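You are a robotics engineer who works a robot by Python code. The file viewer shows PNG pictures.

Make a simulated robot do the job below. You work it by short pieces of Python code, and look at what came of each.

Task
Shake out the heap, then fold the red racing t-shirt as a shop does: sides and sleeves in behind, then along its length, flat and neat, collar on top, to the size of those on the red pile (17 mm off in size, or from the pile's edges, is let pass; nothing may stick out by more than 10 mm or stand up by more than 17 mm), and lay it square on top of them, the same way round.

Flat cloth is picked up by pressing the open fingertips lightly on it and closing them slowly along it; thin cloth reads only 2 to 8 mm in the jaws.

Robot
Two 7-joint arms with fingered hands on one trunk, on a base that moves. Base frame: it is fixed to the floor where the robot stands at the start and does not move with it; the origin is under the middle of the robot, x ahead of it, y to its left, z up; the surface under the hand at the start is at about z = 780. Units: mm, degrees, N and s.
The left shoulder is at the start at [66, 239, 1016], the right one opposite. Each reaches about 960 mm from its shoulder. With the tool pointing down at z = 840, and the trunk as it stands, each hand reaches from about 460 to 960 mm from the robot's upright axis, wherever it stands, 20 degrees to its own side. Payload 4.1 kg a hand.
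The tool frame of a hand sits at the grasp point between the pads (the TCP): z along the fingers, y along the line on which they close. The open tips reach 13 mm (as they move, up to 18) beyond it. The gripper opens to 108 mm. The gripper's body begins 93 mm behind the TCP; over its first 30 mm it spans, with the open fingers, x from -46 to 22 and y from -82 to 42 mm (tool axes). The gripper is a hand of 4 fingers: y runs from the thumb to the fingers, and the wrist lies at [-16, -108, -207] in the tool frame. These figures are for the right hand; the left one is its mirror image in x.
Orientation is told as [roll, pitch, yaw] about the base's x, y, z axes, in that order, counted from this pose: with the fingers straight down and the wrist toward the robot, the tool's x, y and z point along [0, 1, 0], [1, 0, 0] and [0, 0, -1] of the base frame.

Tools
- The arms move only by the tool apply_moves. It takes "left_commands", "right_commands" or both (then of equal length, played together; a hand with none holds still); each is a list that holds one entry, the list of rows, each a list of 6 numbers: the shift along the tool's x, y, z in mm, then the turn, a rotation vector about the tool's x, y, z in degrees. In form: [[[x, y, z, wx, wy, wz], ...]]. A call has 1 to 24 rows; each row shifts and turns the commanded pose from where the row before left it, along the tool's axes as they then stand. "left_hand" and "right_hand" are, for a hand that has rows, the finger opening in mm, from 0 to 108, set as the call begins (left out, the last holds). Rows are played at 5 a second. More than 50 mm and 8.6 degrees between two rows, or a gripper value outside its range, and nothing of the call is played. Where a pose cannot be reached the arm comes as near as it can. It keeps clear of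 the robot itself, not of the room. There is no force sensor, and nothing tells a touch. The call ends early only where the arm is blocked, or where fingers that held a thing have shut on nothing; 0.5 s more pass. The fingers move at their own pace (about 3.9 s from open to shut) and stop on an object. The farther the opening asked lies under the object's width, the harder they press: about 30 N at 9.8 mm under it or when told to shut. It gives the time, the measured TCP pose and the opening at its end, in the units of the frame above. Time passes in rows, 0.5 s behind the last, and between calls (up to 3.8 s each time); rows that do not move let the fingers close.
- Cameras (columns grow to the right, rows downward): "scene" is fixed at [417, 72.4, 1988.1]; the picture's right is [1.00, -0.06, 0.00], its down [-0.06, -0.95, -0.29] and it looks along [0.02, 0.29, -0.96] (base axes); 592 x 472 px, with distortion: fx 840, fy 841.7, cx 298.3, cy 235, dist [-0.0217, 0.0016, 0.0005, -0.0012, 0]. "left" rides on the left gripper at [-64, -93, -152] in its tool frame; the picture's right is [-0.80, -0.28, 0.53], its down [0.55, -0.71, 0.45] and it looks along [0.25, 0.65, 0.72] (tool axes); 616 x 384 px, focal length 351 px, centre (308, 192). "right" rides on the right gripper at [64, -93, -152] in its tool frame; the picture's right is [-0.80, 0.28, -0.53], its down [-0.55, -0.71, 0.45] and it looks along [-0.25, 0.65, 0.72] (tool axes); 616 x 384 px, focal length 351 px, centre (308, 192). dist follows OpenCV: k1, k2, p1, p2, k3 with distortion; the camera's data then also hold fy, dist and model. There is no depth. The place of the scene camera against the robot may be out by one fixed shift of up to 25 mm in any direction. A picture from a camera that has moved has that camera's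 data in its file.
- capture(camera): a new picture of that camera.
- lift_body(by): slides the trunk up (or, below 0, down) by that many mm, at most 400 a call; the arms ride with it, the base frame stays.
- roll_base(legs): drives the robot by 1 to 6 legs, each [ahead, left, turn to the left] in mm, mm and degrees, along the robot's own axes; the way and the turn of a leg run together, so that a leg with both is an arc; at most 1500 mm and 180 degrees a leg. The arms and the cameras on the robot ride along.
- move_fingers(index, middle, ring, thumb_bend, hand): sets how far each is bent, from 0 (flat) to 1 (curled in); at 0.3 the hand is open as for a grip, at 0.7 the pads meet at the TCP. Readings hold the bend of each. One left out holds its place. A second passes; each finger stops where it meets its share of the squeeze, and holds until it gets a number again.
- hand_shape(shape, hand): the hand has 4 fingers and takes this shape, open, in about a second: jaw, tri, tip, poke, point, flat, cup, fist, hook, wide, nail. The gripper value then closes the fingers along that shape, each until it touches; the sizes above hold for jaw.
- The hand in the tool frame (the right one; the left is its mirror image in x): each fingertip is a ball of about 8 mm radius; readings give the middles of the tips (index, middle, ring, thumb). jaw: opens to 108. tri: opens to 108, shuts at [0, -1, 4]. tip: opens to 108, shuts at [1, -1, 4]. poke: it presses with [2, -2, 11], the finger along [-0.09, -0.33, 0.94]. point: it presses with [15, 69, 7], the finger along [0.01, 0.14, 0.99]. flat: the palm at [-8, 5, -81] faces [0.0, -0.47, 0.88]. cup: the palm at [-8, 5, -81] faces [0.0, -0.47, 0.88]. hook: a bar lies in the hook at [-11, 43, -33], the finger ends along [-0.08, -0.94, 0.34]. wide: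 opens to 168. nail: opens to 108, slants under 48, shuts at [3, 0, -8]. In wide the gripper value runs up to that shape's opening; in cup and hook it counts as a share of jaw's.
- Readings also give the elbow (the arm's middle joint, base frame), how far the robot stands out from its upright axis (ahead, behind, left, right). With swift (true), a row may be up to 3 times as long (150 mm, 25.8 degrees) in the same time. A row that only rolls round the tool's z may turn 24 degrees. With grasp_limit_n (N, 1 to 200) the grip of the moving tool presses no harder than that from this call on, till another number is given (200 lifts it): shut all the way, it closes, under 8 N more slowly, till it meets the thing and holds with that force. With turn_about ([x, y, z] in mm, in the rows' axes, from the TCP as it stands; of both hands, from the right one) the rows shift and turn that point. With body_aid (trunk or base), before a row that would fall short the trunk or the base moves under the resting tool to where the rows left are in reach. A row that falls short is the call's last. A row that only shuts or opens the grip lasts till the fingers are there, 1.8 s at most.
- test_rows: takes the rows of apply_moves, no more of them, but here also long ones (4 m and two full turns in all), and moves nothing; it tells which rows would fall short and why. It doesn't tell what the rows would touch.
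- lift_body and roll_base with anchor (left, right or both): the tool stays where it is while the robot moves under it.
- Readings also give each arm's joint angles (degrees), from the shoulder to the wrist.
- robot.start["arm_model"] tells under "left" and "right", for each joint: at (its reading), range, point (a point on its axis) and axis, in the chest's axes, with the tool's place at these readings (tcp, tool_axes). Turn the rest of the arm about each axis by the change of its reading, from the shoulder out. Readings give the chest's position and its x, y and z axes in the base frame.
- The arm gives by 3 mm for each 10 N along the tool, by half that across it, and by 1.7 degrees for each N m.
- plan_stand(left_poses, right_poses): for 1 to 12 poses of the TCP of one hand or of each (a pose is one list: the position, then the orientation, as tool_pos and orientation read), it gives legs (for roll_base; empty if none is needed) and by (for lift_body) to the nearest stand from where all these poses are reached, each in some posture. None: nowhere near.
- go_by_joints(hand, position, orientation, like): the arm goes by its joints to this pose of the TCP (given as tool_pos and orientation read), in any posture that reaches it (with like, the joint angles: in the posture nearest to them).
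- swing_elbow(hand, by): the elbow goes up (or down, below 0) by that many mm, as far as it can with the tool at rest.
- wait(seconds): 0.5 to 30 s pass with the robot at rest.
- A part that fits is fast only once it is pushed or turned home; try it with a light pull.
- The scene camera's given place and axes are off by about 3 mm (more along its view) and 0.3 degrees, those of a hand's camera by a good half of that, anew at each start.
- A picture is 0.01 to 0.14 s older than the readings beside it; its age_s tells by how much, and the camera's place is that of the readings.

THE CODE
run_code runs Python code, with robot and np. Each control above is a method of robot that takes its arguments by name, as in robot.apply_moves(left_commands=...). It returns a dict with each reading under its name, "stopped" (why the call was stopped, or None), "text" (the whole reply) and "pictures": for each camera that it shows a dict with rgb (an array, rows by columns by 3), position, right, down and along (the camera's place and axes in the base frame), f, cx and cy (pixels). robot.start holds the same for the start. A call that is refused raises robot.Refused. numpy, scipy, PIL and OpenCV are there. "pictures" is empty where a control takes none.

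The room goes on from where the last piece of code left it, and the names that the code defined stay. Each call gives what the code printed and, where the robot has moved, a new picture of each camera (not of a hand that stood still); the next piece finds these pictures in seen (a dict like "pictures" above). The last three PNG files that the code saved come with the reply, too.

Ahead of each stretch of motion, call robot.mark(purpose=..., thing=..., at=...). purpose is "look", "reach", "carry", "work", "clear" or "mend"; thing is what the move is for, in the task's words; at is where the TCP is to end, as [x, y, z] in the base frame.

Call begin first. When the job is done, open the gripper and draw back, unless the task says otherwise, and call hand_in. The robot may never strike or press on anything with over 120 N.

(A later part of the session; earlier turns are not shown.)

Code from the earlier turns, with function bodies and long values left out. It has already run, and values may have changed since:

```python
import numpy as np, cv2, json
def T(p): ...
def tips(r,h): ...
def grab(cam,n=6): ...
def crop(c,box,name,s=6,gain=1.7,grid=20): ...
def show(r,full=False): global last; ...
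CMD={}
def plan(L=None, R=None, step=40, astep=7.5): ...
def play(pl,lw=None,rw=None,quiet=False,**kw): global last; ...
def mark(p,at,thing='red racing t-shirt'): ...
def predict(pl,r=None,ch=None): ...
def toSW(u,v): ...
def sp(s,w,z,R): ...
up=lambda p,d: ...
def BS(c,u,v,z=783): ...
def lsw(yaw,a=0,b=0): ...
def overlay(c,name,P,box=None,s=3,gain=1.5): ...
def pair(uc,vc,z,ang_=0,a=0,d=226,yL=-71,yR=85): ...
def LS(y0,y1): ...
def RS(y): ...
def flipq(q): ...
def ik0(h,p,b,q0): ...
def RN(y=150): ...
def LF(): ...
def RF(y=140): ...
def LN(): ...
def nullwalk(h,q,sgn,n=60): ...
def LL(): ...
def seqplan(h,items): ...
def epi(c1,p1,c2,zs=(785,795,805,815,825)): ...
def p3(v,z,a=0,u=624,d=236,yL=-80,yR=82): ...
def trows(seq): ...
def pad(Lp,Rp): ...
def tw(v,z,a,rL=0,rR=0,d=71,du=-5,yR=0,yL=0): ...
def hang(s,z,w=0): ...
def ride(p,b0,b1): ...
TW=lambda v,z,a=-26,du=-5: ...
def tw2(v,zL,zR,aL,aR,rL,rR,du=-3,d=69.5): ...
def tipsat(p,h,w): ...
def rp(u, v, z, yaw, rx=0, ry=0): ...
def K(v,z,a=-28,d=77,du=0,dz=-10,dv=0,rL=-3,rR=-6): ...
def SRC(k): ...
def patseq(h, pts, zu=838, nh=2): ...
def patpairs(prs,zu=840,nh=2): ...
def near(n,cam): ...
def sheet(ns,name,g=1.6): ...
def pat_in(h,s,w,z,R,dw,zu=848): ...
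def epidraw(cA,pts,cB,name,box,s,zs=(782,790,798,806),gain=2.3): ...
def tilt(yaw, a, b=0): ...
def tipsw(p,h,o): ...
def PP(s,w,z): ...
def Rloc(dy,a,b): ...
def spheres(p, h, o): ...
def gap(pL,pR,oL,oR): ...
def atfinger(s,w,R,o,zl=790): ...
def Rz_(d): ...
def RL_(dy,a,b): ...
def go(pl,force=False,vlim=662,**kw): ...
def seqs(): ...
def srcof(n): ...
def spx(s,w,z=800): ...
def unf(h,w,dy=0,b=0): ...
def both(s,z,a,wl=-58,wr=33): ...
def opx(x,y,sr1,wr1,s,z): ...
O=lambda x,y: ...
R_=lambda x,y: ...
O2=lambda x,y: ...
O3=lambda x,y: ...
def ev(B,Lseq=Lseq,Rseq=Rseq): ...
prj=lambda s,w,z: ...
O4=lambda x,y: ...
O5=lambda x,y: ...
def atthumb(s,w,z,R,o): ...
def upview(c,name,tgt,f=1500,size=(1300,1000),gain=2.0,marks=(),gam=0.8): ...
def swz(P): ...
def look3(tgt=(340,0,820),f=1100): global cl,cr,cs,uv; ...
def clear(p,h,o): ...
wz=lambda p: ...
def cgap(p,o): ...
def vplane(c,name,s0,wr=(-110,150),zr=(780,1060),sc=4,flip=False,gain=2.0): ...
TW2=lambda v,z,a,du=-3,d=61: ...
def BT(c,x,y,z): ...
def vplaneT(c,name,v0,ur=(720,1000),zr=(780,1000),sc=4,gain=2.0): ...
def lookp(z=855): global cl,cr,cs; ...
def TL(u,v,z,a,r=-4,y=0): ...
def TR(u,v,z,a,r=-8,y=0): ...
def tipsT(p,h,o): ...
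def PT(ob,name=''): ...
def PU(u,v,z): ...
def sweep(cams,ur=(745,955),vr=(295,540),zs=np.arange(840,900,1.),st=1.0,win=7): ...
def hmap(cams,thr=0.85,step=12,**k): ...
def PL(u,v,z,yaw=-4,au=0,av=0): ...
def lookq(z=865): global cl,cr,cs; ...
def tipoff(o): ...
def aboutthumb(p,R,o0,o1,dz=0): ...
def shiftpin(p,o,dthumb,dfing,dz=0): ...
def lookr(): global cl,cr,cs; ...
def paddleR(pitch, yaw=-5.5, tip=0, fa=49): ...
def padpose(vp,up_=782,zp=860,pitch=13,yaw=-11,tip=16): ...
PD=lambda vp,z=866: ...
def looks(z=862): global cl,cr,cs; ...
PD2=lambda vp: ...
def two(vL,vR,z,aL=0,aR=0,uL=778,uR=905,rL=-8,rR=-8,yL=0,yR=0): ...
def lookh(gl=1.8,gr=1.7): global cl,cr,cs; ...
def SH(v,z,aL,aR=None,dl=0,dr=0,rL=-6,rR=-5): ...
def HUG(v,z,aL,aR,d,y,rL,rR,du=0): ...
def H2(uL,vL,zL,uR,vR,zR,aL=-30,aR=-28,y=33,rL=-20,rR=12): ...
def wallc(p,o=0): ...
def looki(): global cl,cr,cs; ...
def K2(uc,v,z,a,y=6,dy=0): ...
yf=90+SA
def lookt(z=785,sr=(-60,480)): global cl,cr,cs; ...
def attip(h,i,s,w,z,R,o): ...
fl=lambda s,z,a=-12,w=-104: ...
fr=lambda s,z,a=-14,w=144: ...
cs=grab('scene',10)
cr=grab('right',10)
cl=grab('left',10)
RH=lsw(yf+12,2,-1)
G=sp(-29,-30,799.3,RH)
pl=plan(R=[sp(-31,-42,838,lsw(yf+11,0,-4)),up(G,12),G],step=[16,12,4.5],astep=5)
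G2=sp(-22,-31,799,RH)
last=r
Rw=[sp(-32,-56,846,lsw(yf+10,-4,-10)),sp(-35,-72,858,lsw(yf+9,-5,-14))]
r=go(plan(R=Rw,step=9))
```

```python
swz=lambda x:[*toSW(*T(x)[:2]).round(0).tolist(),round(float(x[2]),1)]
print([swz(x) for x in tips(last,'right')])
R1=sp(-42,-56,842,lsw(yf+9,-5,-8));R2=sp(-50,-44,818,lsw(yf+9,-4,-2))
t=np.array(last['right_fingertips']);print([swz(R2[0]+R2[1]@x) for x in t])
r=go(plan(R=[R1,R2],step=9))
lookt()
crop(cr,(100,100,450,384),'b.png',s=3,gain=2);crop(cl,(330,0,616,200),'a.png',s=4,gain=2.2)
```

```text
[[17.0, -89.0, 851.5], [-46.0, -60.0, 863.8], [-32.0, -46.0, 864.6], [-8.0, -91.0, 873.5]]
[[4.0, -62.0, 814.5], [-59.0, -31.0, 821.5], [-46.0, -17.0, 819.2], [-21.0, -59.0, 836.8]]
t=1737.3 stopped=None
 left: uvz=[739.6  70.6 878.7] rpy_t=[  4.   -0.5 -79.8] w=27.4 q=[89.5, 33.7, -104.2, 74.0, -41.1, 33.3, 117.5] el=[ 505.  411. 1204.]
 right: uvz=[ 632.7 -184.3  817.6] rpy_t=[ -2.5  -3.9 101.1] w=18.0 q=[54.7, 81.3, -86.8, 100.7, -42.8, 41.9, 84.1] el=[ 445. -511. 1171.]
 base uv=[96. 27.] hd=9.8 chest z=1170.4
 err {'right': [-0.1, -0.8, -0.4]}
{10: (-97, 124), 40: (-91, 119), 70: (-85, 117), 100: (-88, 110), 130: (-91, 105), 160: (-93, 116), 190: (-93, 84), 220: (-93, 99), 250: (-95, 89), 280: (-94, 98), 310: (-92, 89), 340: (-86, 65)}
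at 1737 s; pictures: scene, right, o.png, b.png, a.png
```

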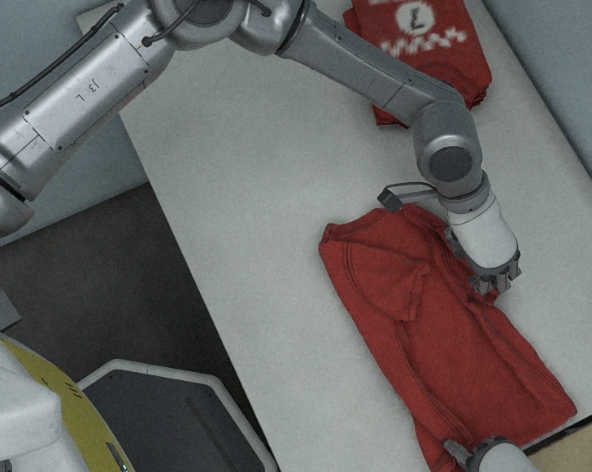

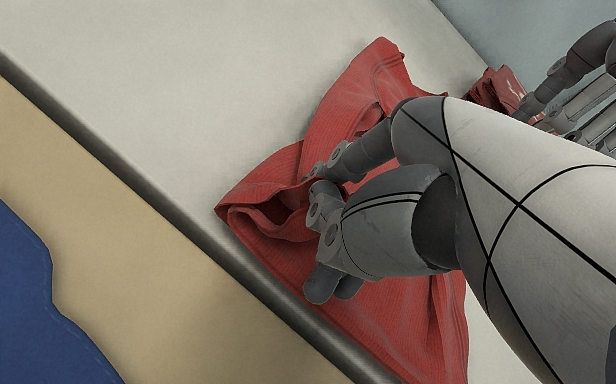

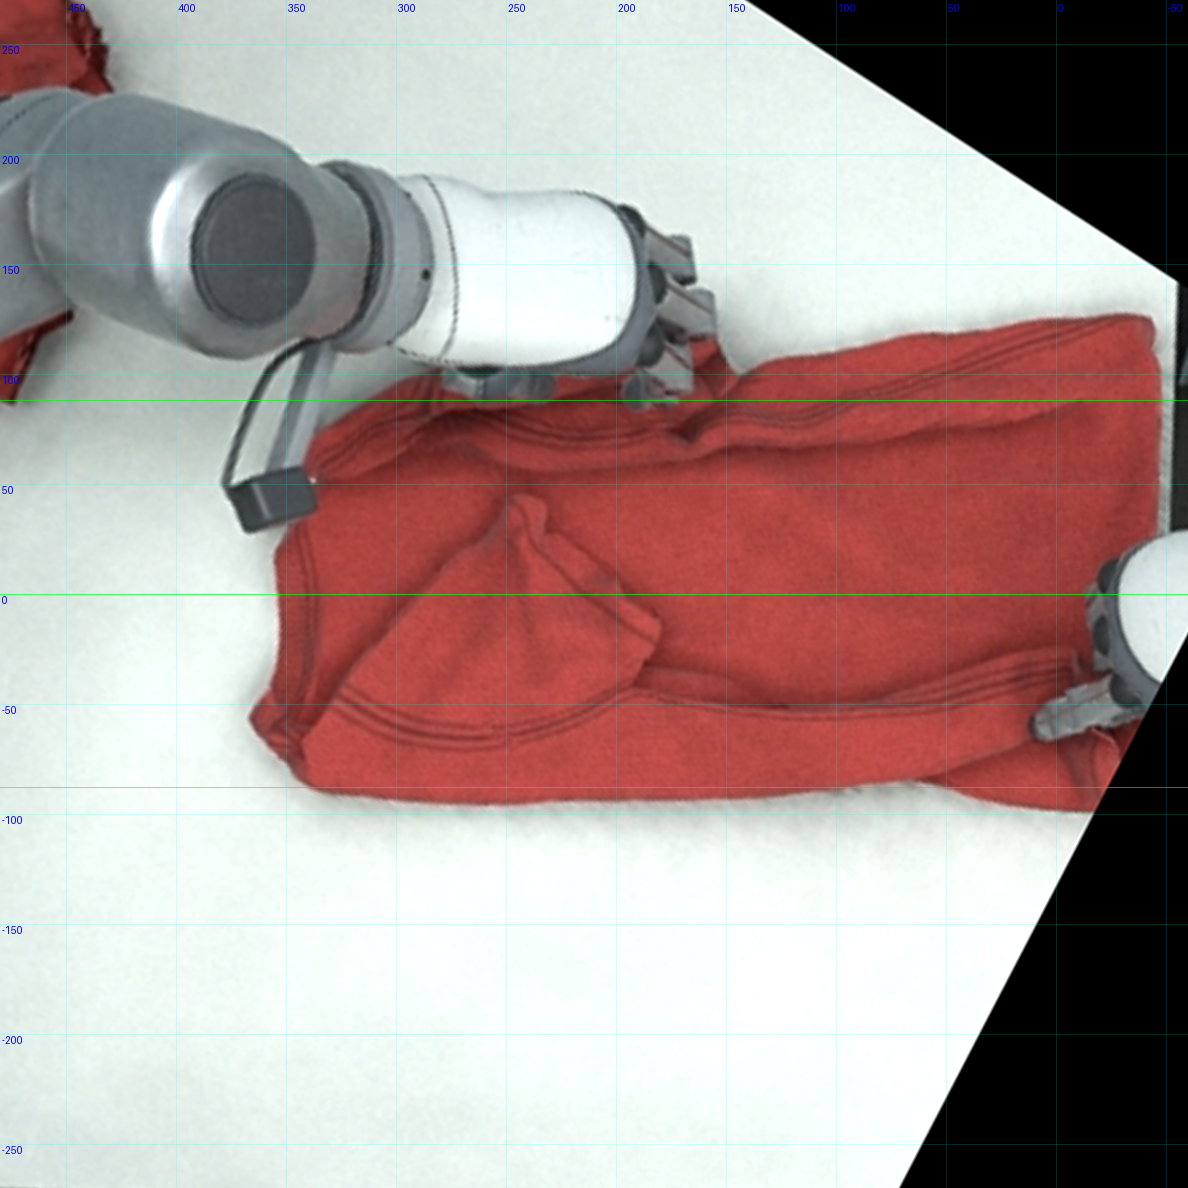

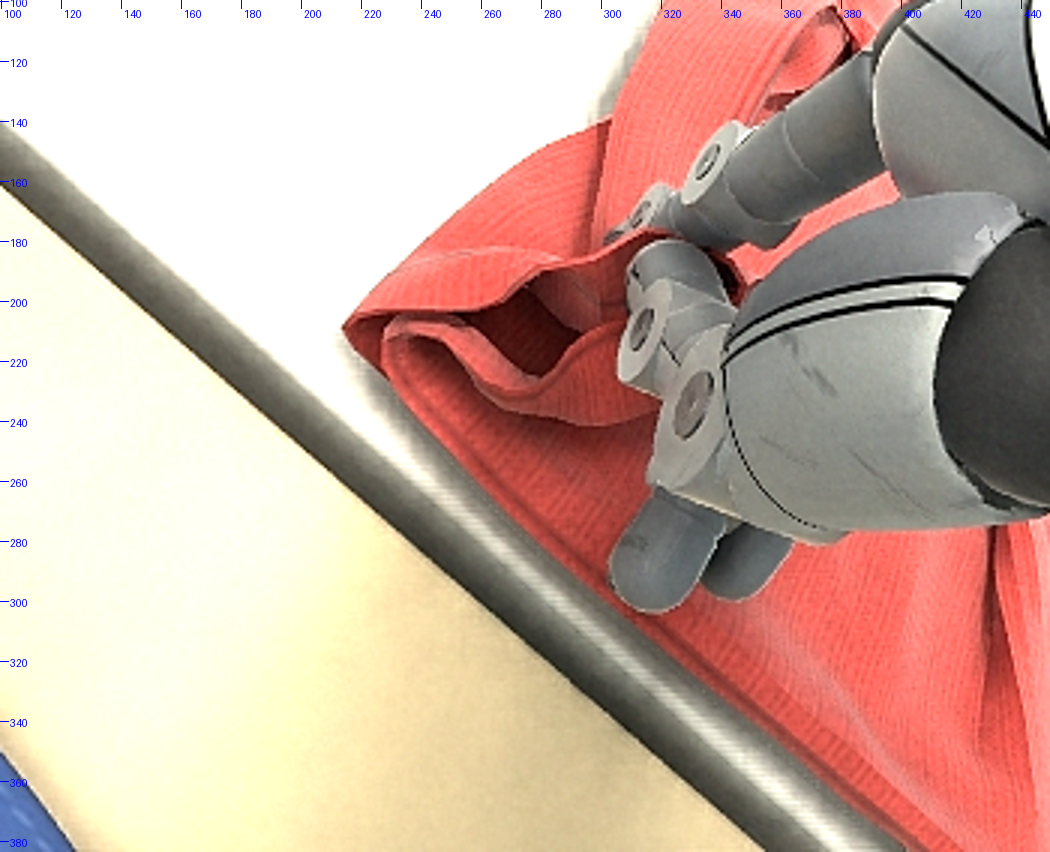

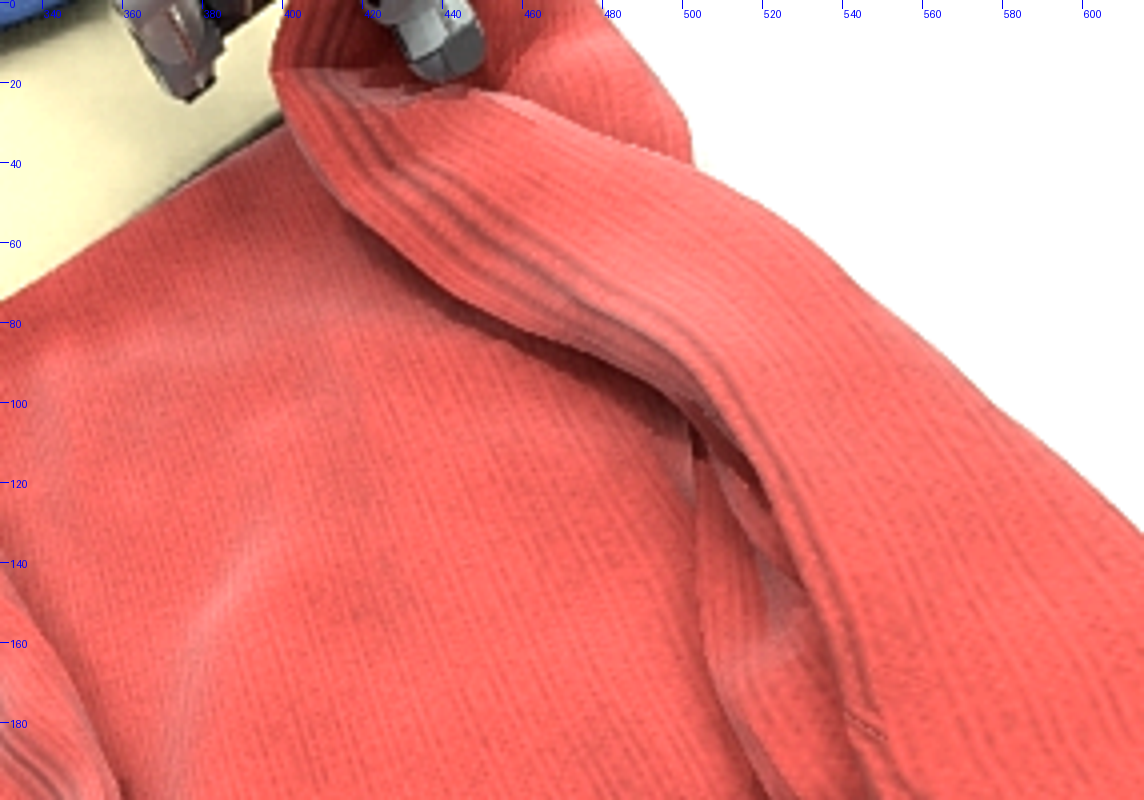

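```python
lookt()
show(last)
print([swz(x) for x in tips(last,'right')])
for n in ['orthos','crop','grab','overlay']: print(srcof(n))
from PIL import Image
Image.fromarray(cr['rgb']).resize((1232,768),Image.LANCZOS).save('r.png')
Image.fromarray(cl['rgb']).resize((1232,768),Image.LANCZOS).save('l.png')
```

```text
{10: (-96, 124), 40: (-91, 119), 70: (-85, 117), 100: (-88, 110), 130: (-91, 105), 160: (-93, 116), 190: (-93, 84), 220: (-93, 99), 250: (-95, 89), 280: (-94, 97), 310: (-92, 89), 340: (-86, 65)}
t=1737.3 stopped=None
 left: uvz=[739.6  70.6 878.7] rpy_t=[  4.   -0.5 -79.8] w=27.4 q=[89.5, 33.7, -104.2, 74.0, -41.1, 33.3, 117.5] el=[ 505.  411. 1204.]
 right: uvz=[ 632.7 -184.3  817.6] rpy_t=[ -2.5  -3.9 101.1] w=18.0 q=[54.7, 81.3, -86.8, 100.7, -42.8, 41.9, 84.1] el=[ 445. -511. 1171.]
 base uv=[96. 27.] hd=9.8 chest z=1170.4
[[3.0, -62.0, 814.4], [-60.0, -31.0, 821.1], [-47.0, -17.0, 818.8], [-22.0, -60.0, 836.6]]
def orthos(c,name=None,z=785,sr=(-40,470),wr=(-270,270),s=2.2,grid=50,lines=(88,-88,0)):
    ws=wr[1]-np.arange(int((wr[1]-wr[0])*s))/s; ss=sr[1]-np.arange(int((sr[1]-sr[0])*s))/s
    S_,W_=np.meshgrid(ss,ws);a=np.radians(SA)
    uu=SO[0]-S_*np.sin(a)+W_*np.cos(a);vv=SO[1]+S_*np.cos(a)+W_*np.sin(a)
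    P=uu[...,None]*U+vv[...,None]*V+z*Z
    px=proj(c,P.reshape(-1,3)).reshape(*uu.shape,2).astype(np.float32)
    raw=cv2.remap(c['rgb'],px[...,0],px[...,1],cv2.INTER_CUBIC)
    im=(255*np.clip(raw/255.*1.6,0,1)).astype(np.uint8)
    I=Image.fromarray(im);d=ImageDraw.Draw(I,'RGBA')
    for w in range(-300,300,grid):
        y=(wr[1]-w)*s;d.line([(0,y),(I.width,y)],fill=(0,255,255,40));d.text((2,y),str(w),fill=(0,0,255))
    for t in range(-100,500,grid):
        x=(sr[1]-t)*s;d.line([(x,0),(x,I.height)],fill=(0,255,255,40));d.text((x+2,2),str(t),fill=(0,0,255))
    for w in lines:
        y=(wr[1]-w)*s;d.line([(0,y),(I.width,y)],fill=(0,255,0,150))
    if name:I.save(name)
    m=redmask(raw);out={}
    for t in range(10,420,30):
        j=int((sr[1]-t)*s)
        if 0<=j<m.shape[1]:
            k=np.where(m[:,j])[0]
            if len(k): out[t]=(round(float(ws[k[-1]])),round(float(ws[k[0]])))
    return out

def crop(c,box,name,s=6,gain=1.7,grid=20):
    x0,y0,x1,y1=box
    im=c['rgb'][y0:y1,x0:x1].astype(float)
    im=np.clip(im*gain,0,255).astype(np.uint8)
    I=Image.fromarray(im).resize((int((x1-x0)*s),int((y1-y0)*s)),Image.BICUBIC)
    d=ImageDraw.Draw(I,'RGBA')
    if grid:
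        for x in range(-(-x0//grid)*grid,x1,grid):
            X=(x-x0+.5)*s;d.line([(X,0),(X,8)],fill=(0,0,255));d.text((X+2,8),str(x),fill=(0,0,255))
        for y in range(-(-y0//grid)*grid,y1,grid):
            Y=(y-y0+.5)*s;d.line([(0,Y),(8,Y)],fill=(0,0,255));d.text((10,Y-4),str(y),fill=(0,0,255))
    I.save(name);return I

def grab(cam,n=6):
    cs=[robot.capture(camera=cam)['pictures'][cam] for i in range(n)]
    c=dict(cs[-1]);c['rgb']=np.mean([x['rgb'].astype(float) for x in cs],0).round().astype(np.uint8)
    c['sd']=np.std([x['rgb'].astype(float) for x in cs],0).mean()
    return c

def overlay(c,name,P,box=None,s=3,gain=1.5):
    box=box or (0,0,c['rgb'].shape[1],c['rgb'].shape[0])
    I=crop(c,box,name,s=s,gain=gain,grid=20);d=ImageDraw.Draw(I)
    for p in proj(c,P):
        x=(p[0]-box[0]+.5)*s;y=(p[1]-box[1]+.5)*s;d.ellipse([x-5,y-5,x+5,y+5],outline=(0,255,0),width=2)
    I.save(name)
at 1737 s; pictures: o.png, r.png, l.png
```

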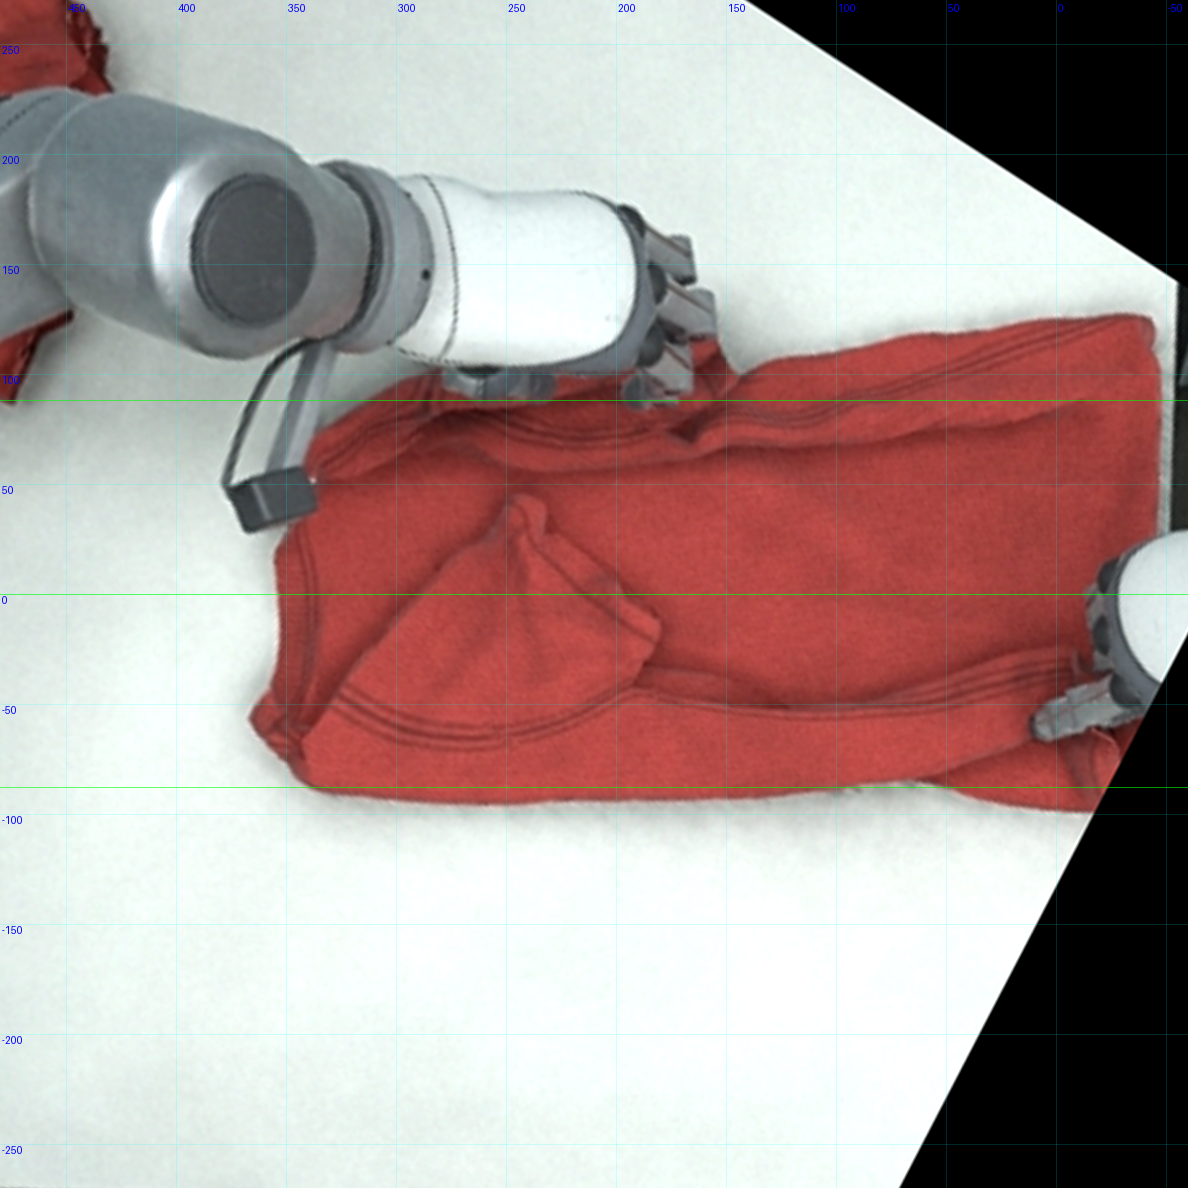

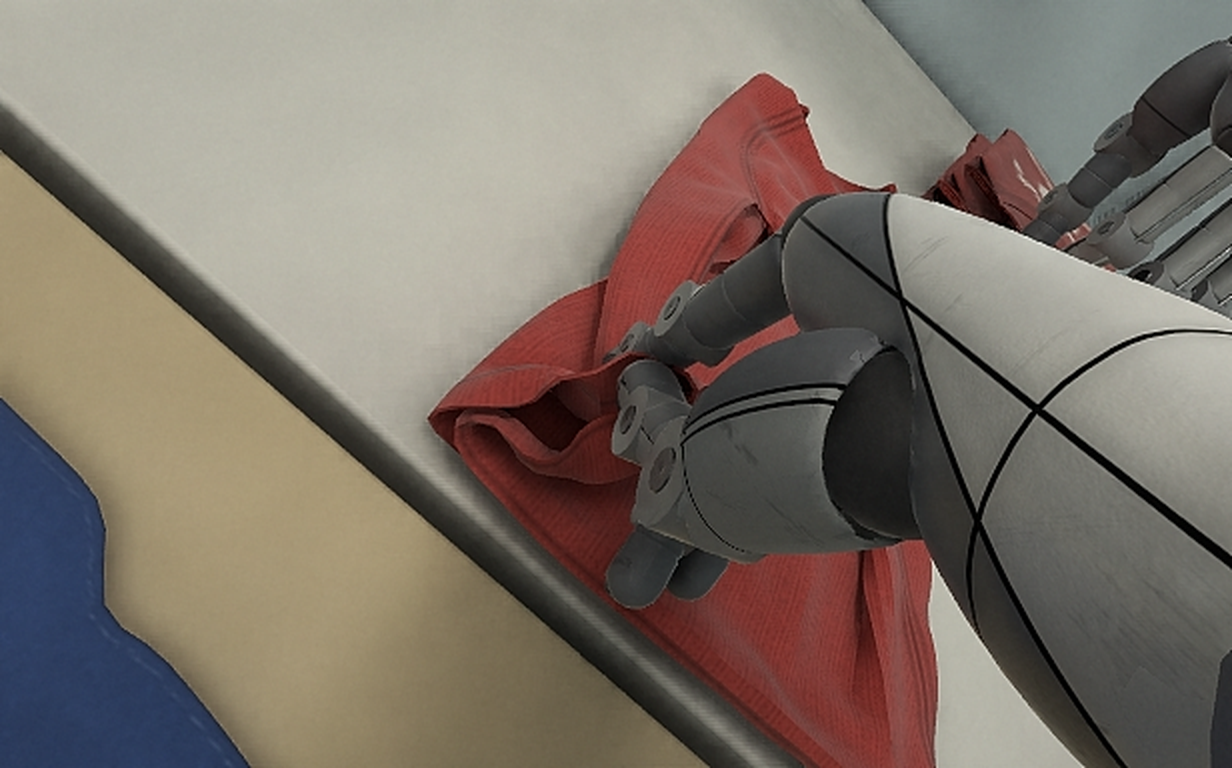

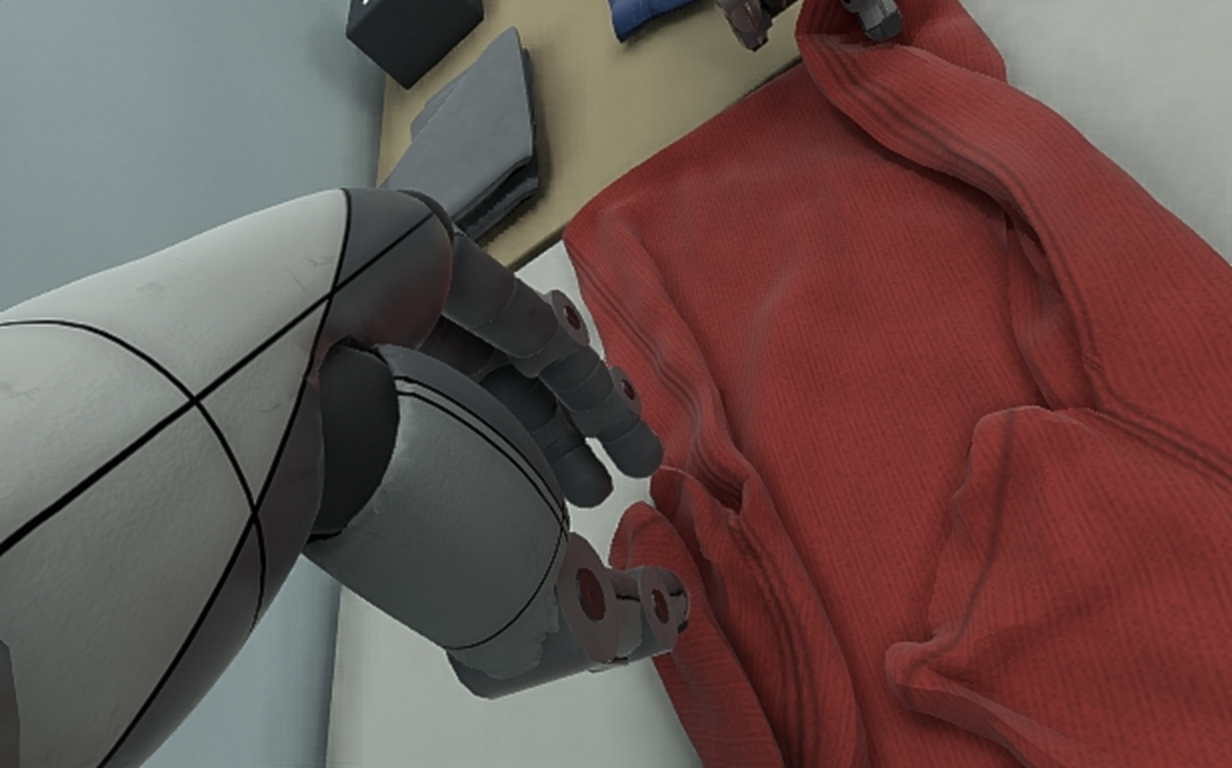

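```python
mark('clear',CMD['right'])
r=robot.move_fingers(thumb_bend=0.5,hand='right');show(r)
print([swz(x) for x in tips(last,'right')])
lookt()
Image.fromarray(cr['rgb']).resize((1232,768),Image.LANCZOS).save('r.png')
Image.fromarray(cl['rgb']).resize((1232,768),Image.LANCZOS).save('l.png')
```

```text
t=1738.7 stopped=None
 left: uvz=[739.4  70.7 878.8] rpy_t=[  4.   -0.5 -79.8] w=27.4 q=[89.5, 33.7, -104.1, 74.0, -41.1, 33.3, 117.5] el=[ 505.  411. 1204.]
 right: uvz=[ 632.8 -184.4  817.6] rpy_t=[ -2.6  -3.8 101.1] w=50.8 q=[54.7, 81.3, -86.8, 100.7, -42.8, 41.8, 84.1] el=[ 445. -511. 1171.]
 base uv=[96. 27.] hd=9.8 chest z=1170.4
[[0.0, -62.0, 814.0], [-66.0, -31.0, 823.4], [-47.0, -17.0, 818.8], [-63.0, -43.0, 816.9]]
{10: (-96, 124), 40: (-91, 119), 70: (-84, 117), 100: (-87, 110), 130: (-91, 105), 160: (-92, 115), 190: (-93, 84), 220: (-93, 99), 250: (-95, 89), 280: (-95, 95), 310: (-92, 89), 340: (-86, 65)}
at 1739 s; pictures: scene, right, o.png, r.png, l.png
```

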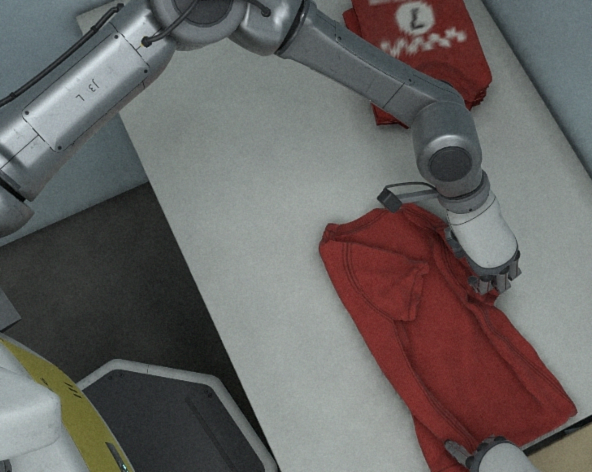

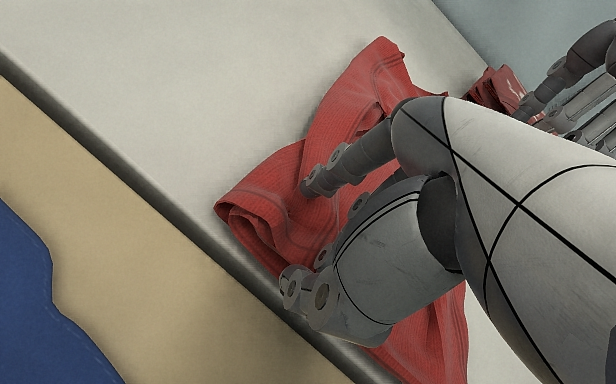

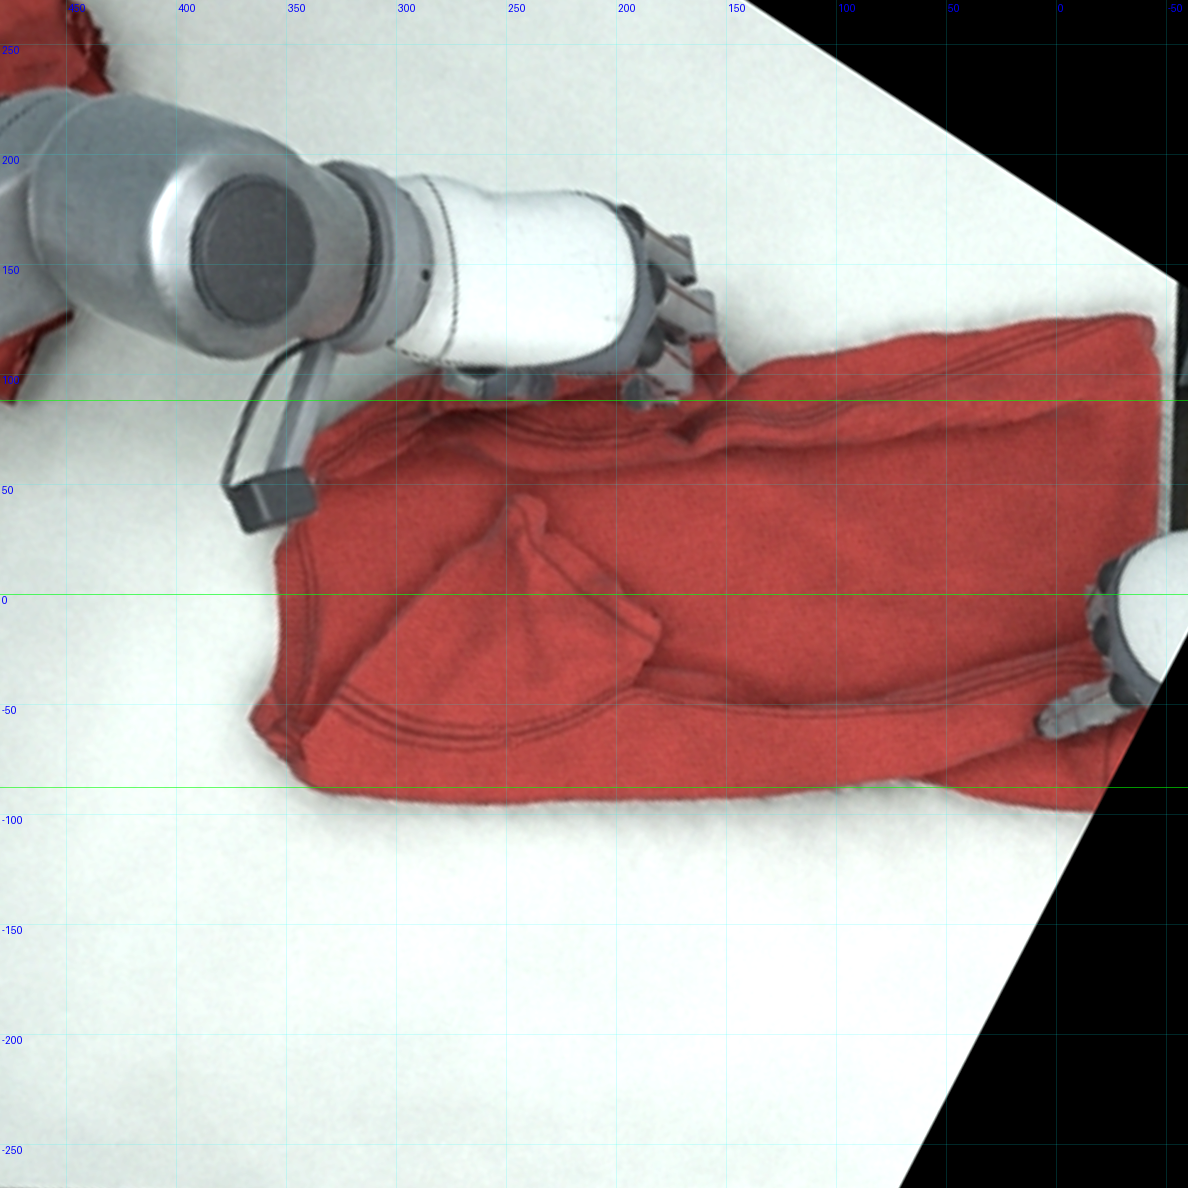

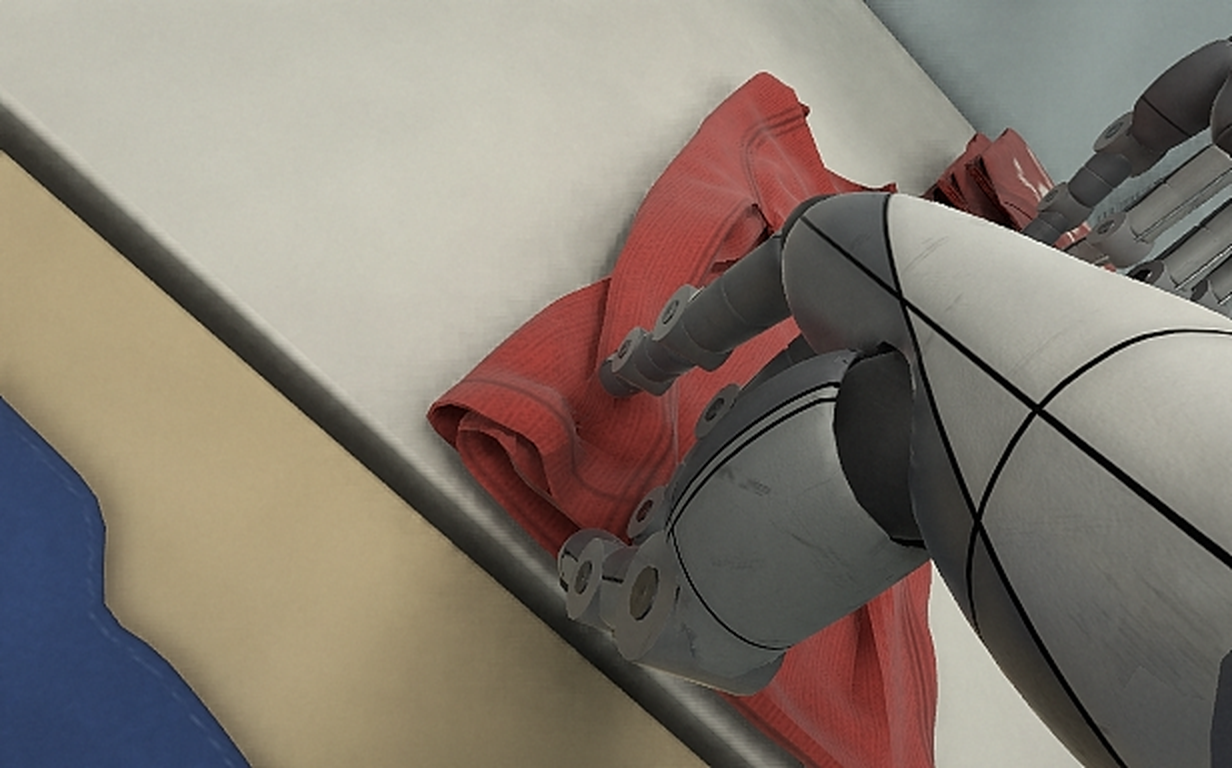

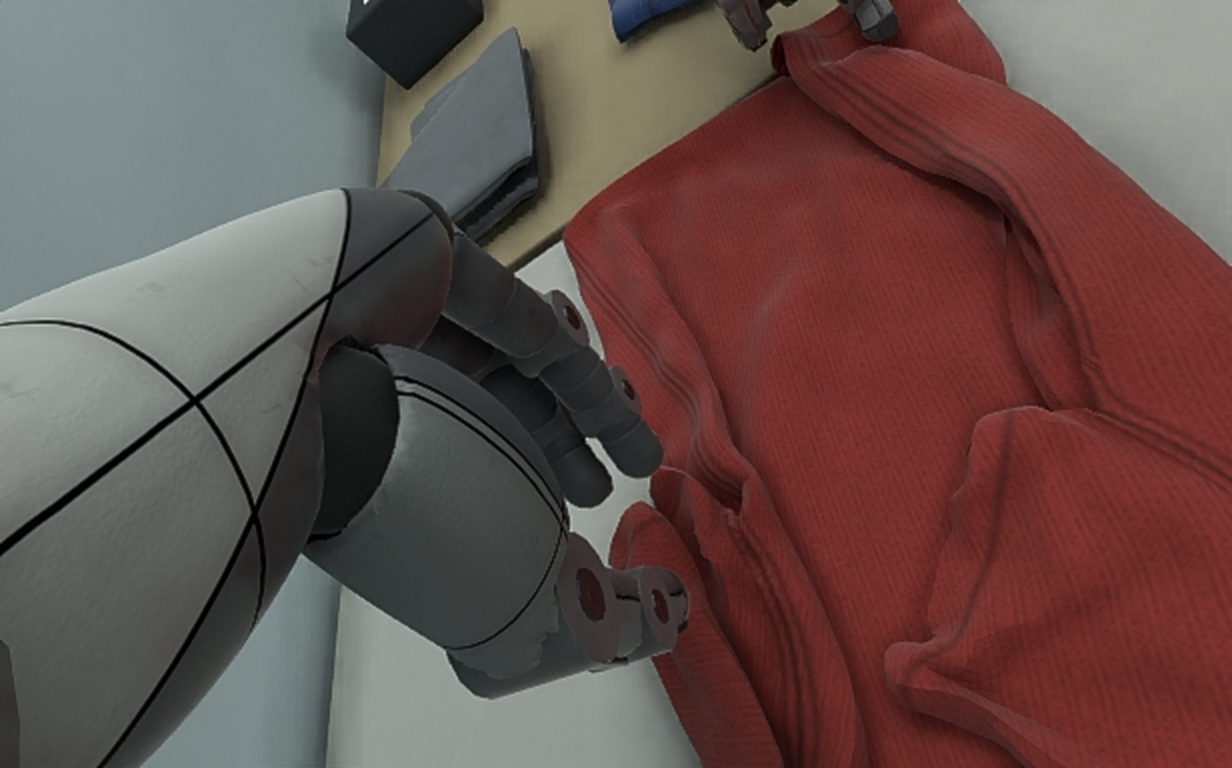

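```python
p1=sp(-50,-35,850,lsw(yf+6,-4,-2));p2=sp(-40,105,862,lsw(yf,-6,0))
mark('reach',p2)
r=go(plan(R=[p1,p2],step=[20,40]),rw=34)
lookt()
Image.fromarray(cr['rgb']).resize((1232,768),Image.LANCZOS).save('r.png')
Image.fromarray(cl['rgb']).resize((1232,768),Image.LANCZOS).save('l.png')
```

```text
t=1740.5 stopped=None
 left: uvz=[740.   70.7 878.4] rpy_t=[  4.   -0.5 -79.8] w=27.4 q=[89.7, 33.8, -104.3, 74.3, -41.1, 33.2, 117.7] el=[ 505.  411. 1205.]
 right: uvz=[ 782.  -168.4  861.4] rpy_t=[ 0.3 -6.  92.1] w=34.9 q=[64.7, 68.7, -86.9, 73.2, -33.5, 55.0, 87.6] el=[ 516. -448. 1158.]
 base uv=[96. 27.] hd=9.8 chest z=1169.0
 err {'right': [0.6, -0.1, -0.6]}
{10: (-96, 124), 40: (-91, 119), 70: (-84, 117), 100: (-87, 110), 130: (-91, 105), 160: (-93, 117), 190: (-93, 85), 220: (-93, 100), 250: (-95, 90), 280: (-95, 96), 310: (-92, 89), 340: (-86, 65)}
at 1740 s; pictures: scene, right, o.png, r.png, l.png
```

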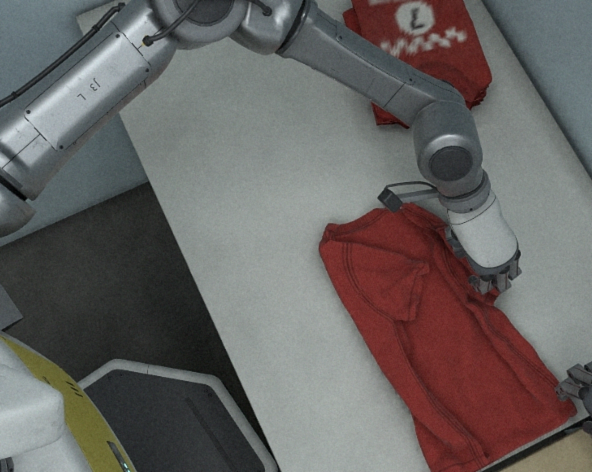

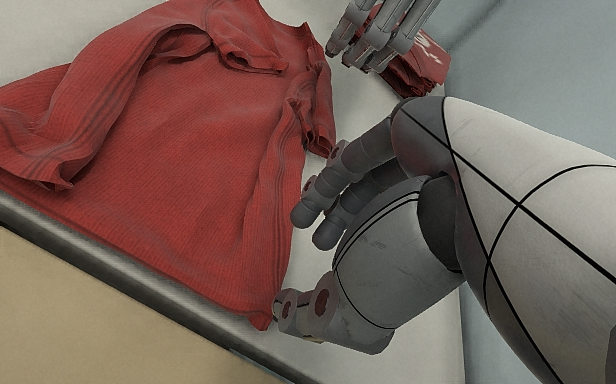

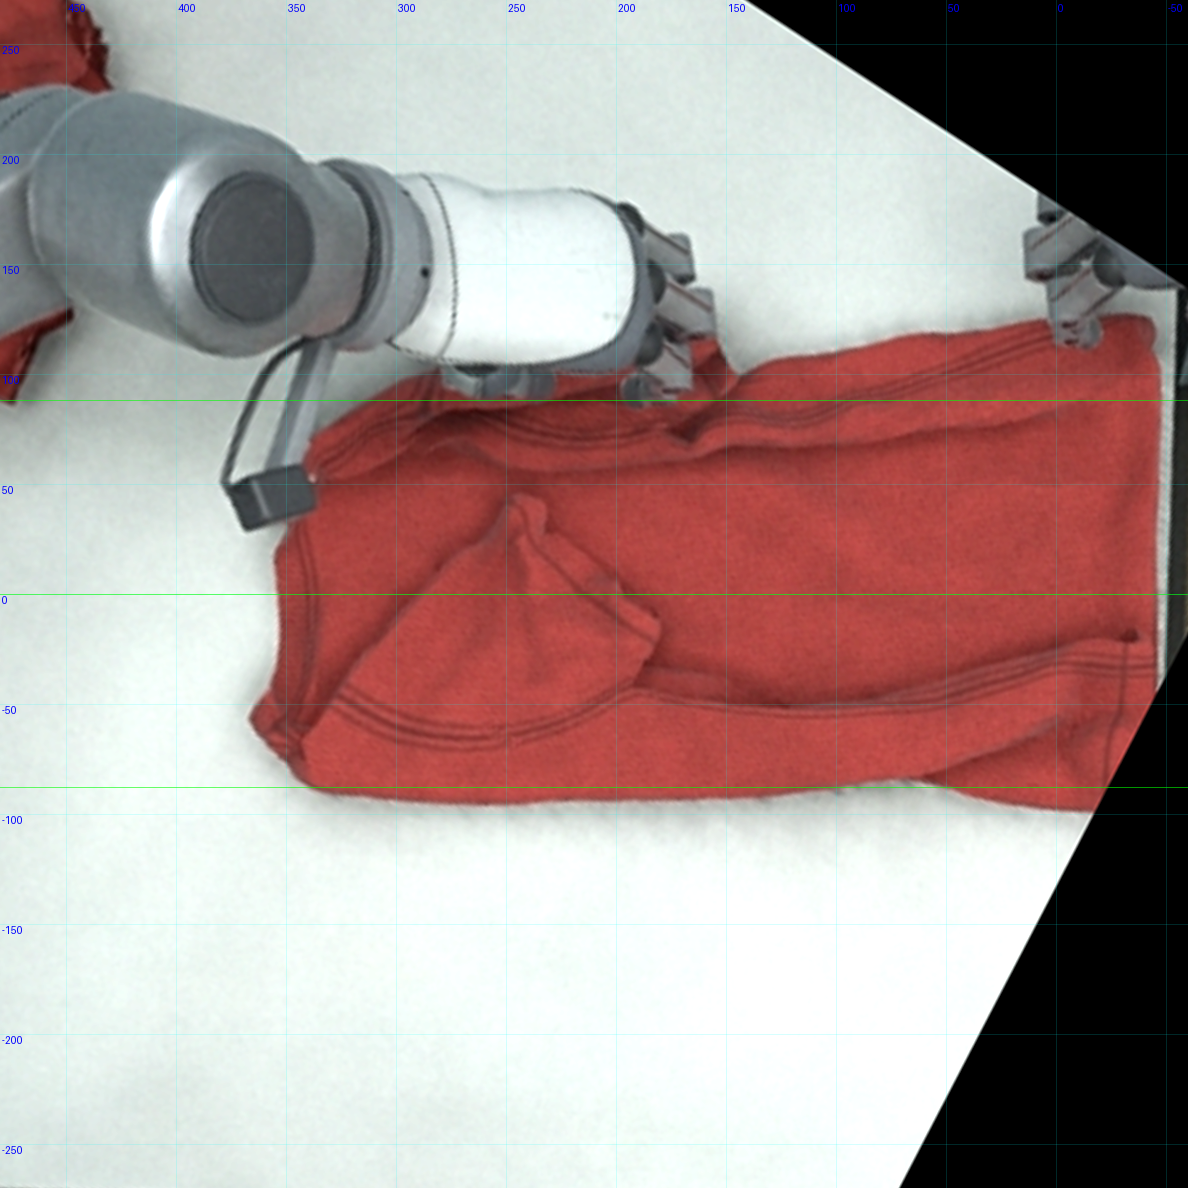

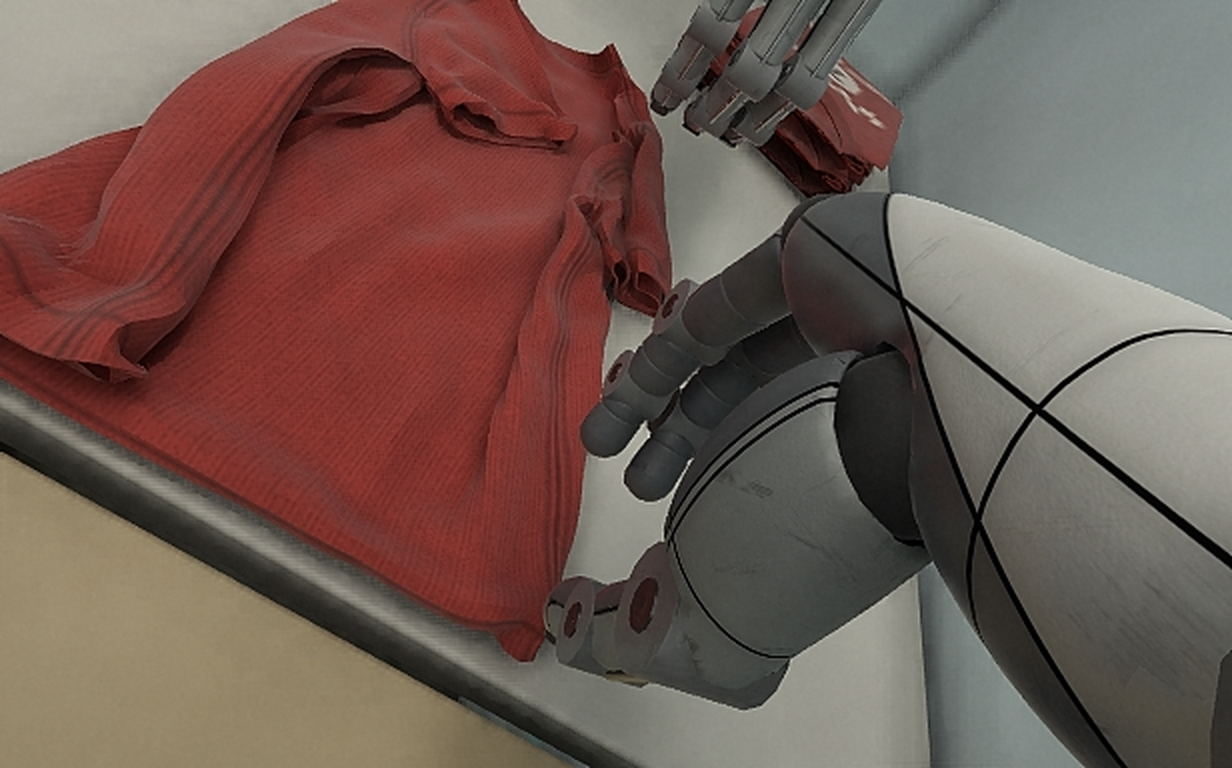

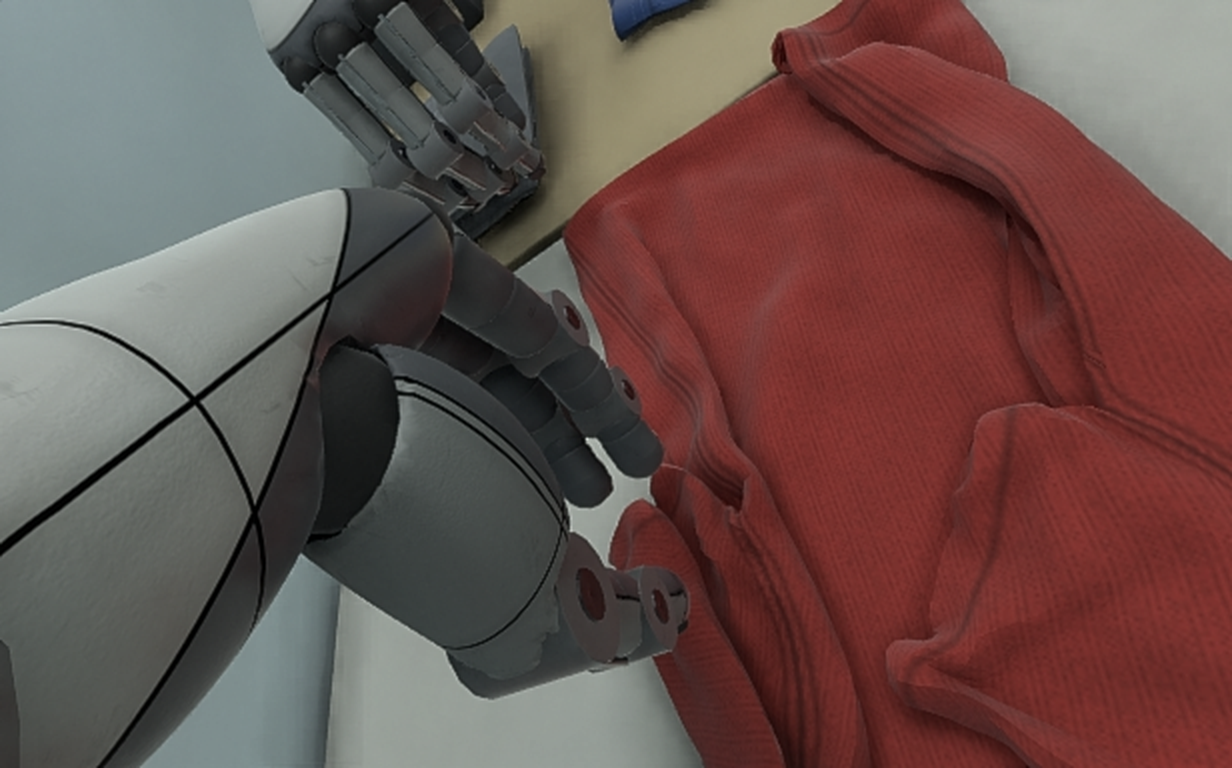

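```python
cl=grab('left',5);cr=grab('right',5)
crop(cr,(265,10,365,180),'a.png',s=7,gain=1.7,grid=10)
crop(cl,(285,190,445,384),'b.png',s=6,gain=1.9,grid=10)
crop(cs,(420,190,540,330),'c.png',s=8,gain=1.9,grid=10)
```

```text
at 1740 s; pictures: a.png, b.png, c.png
```

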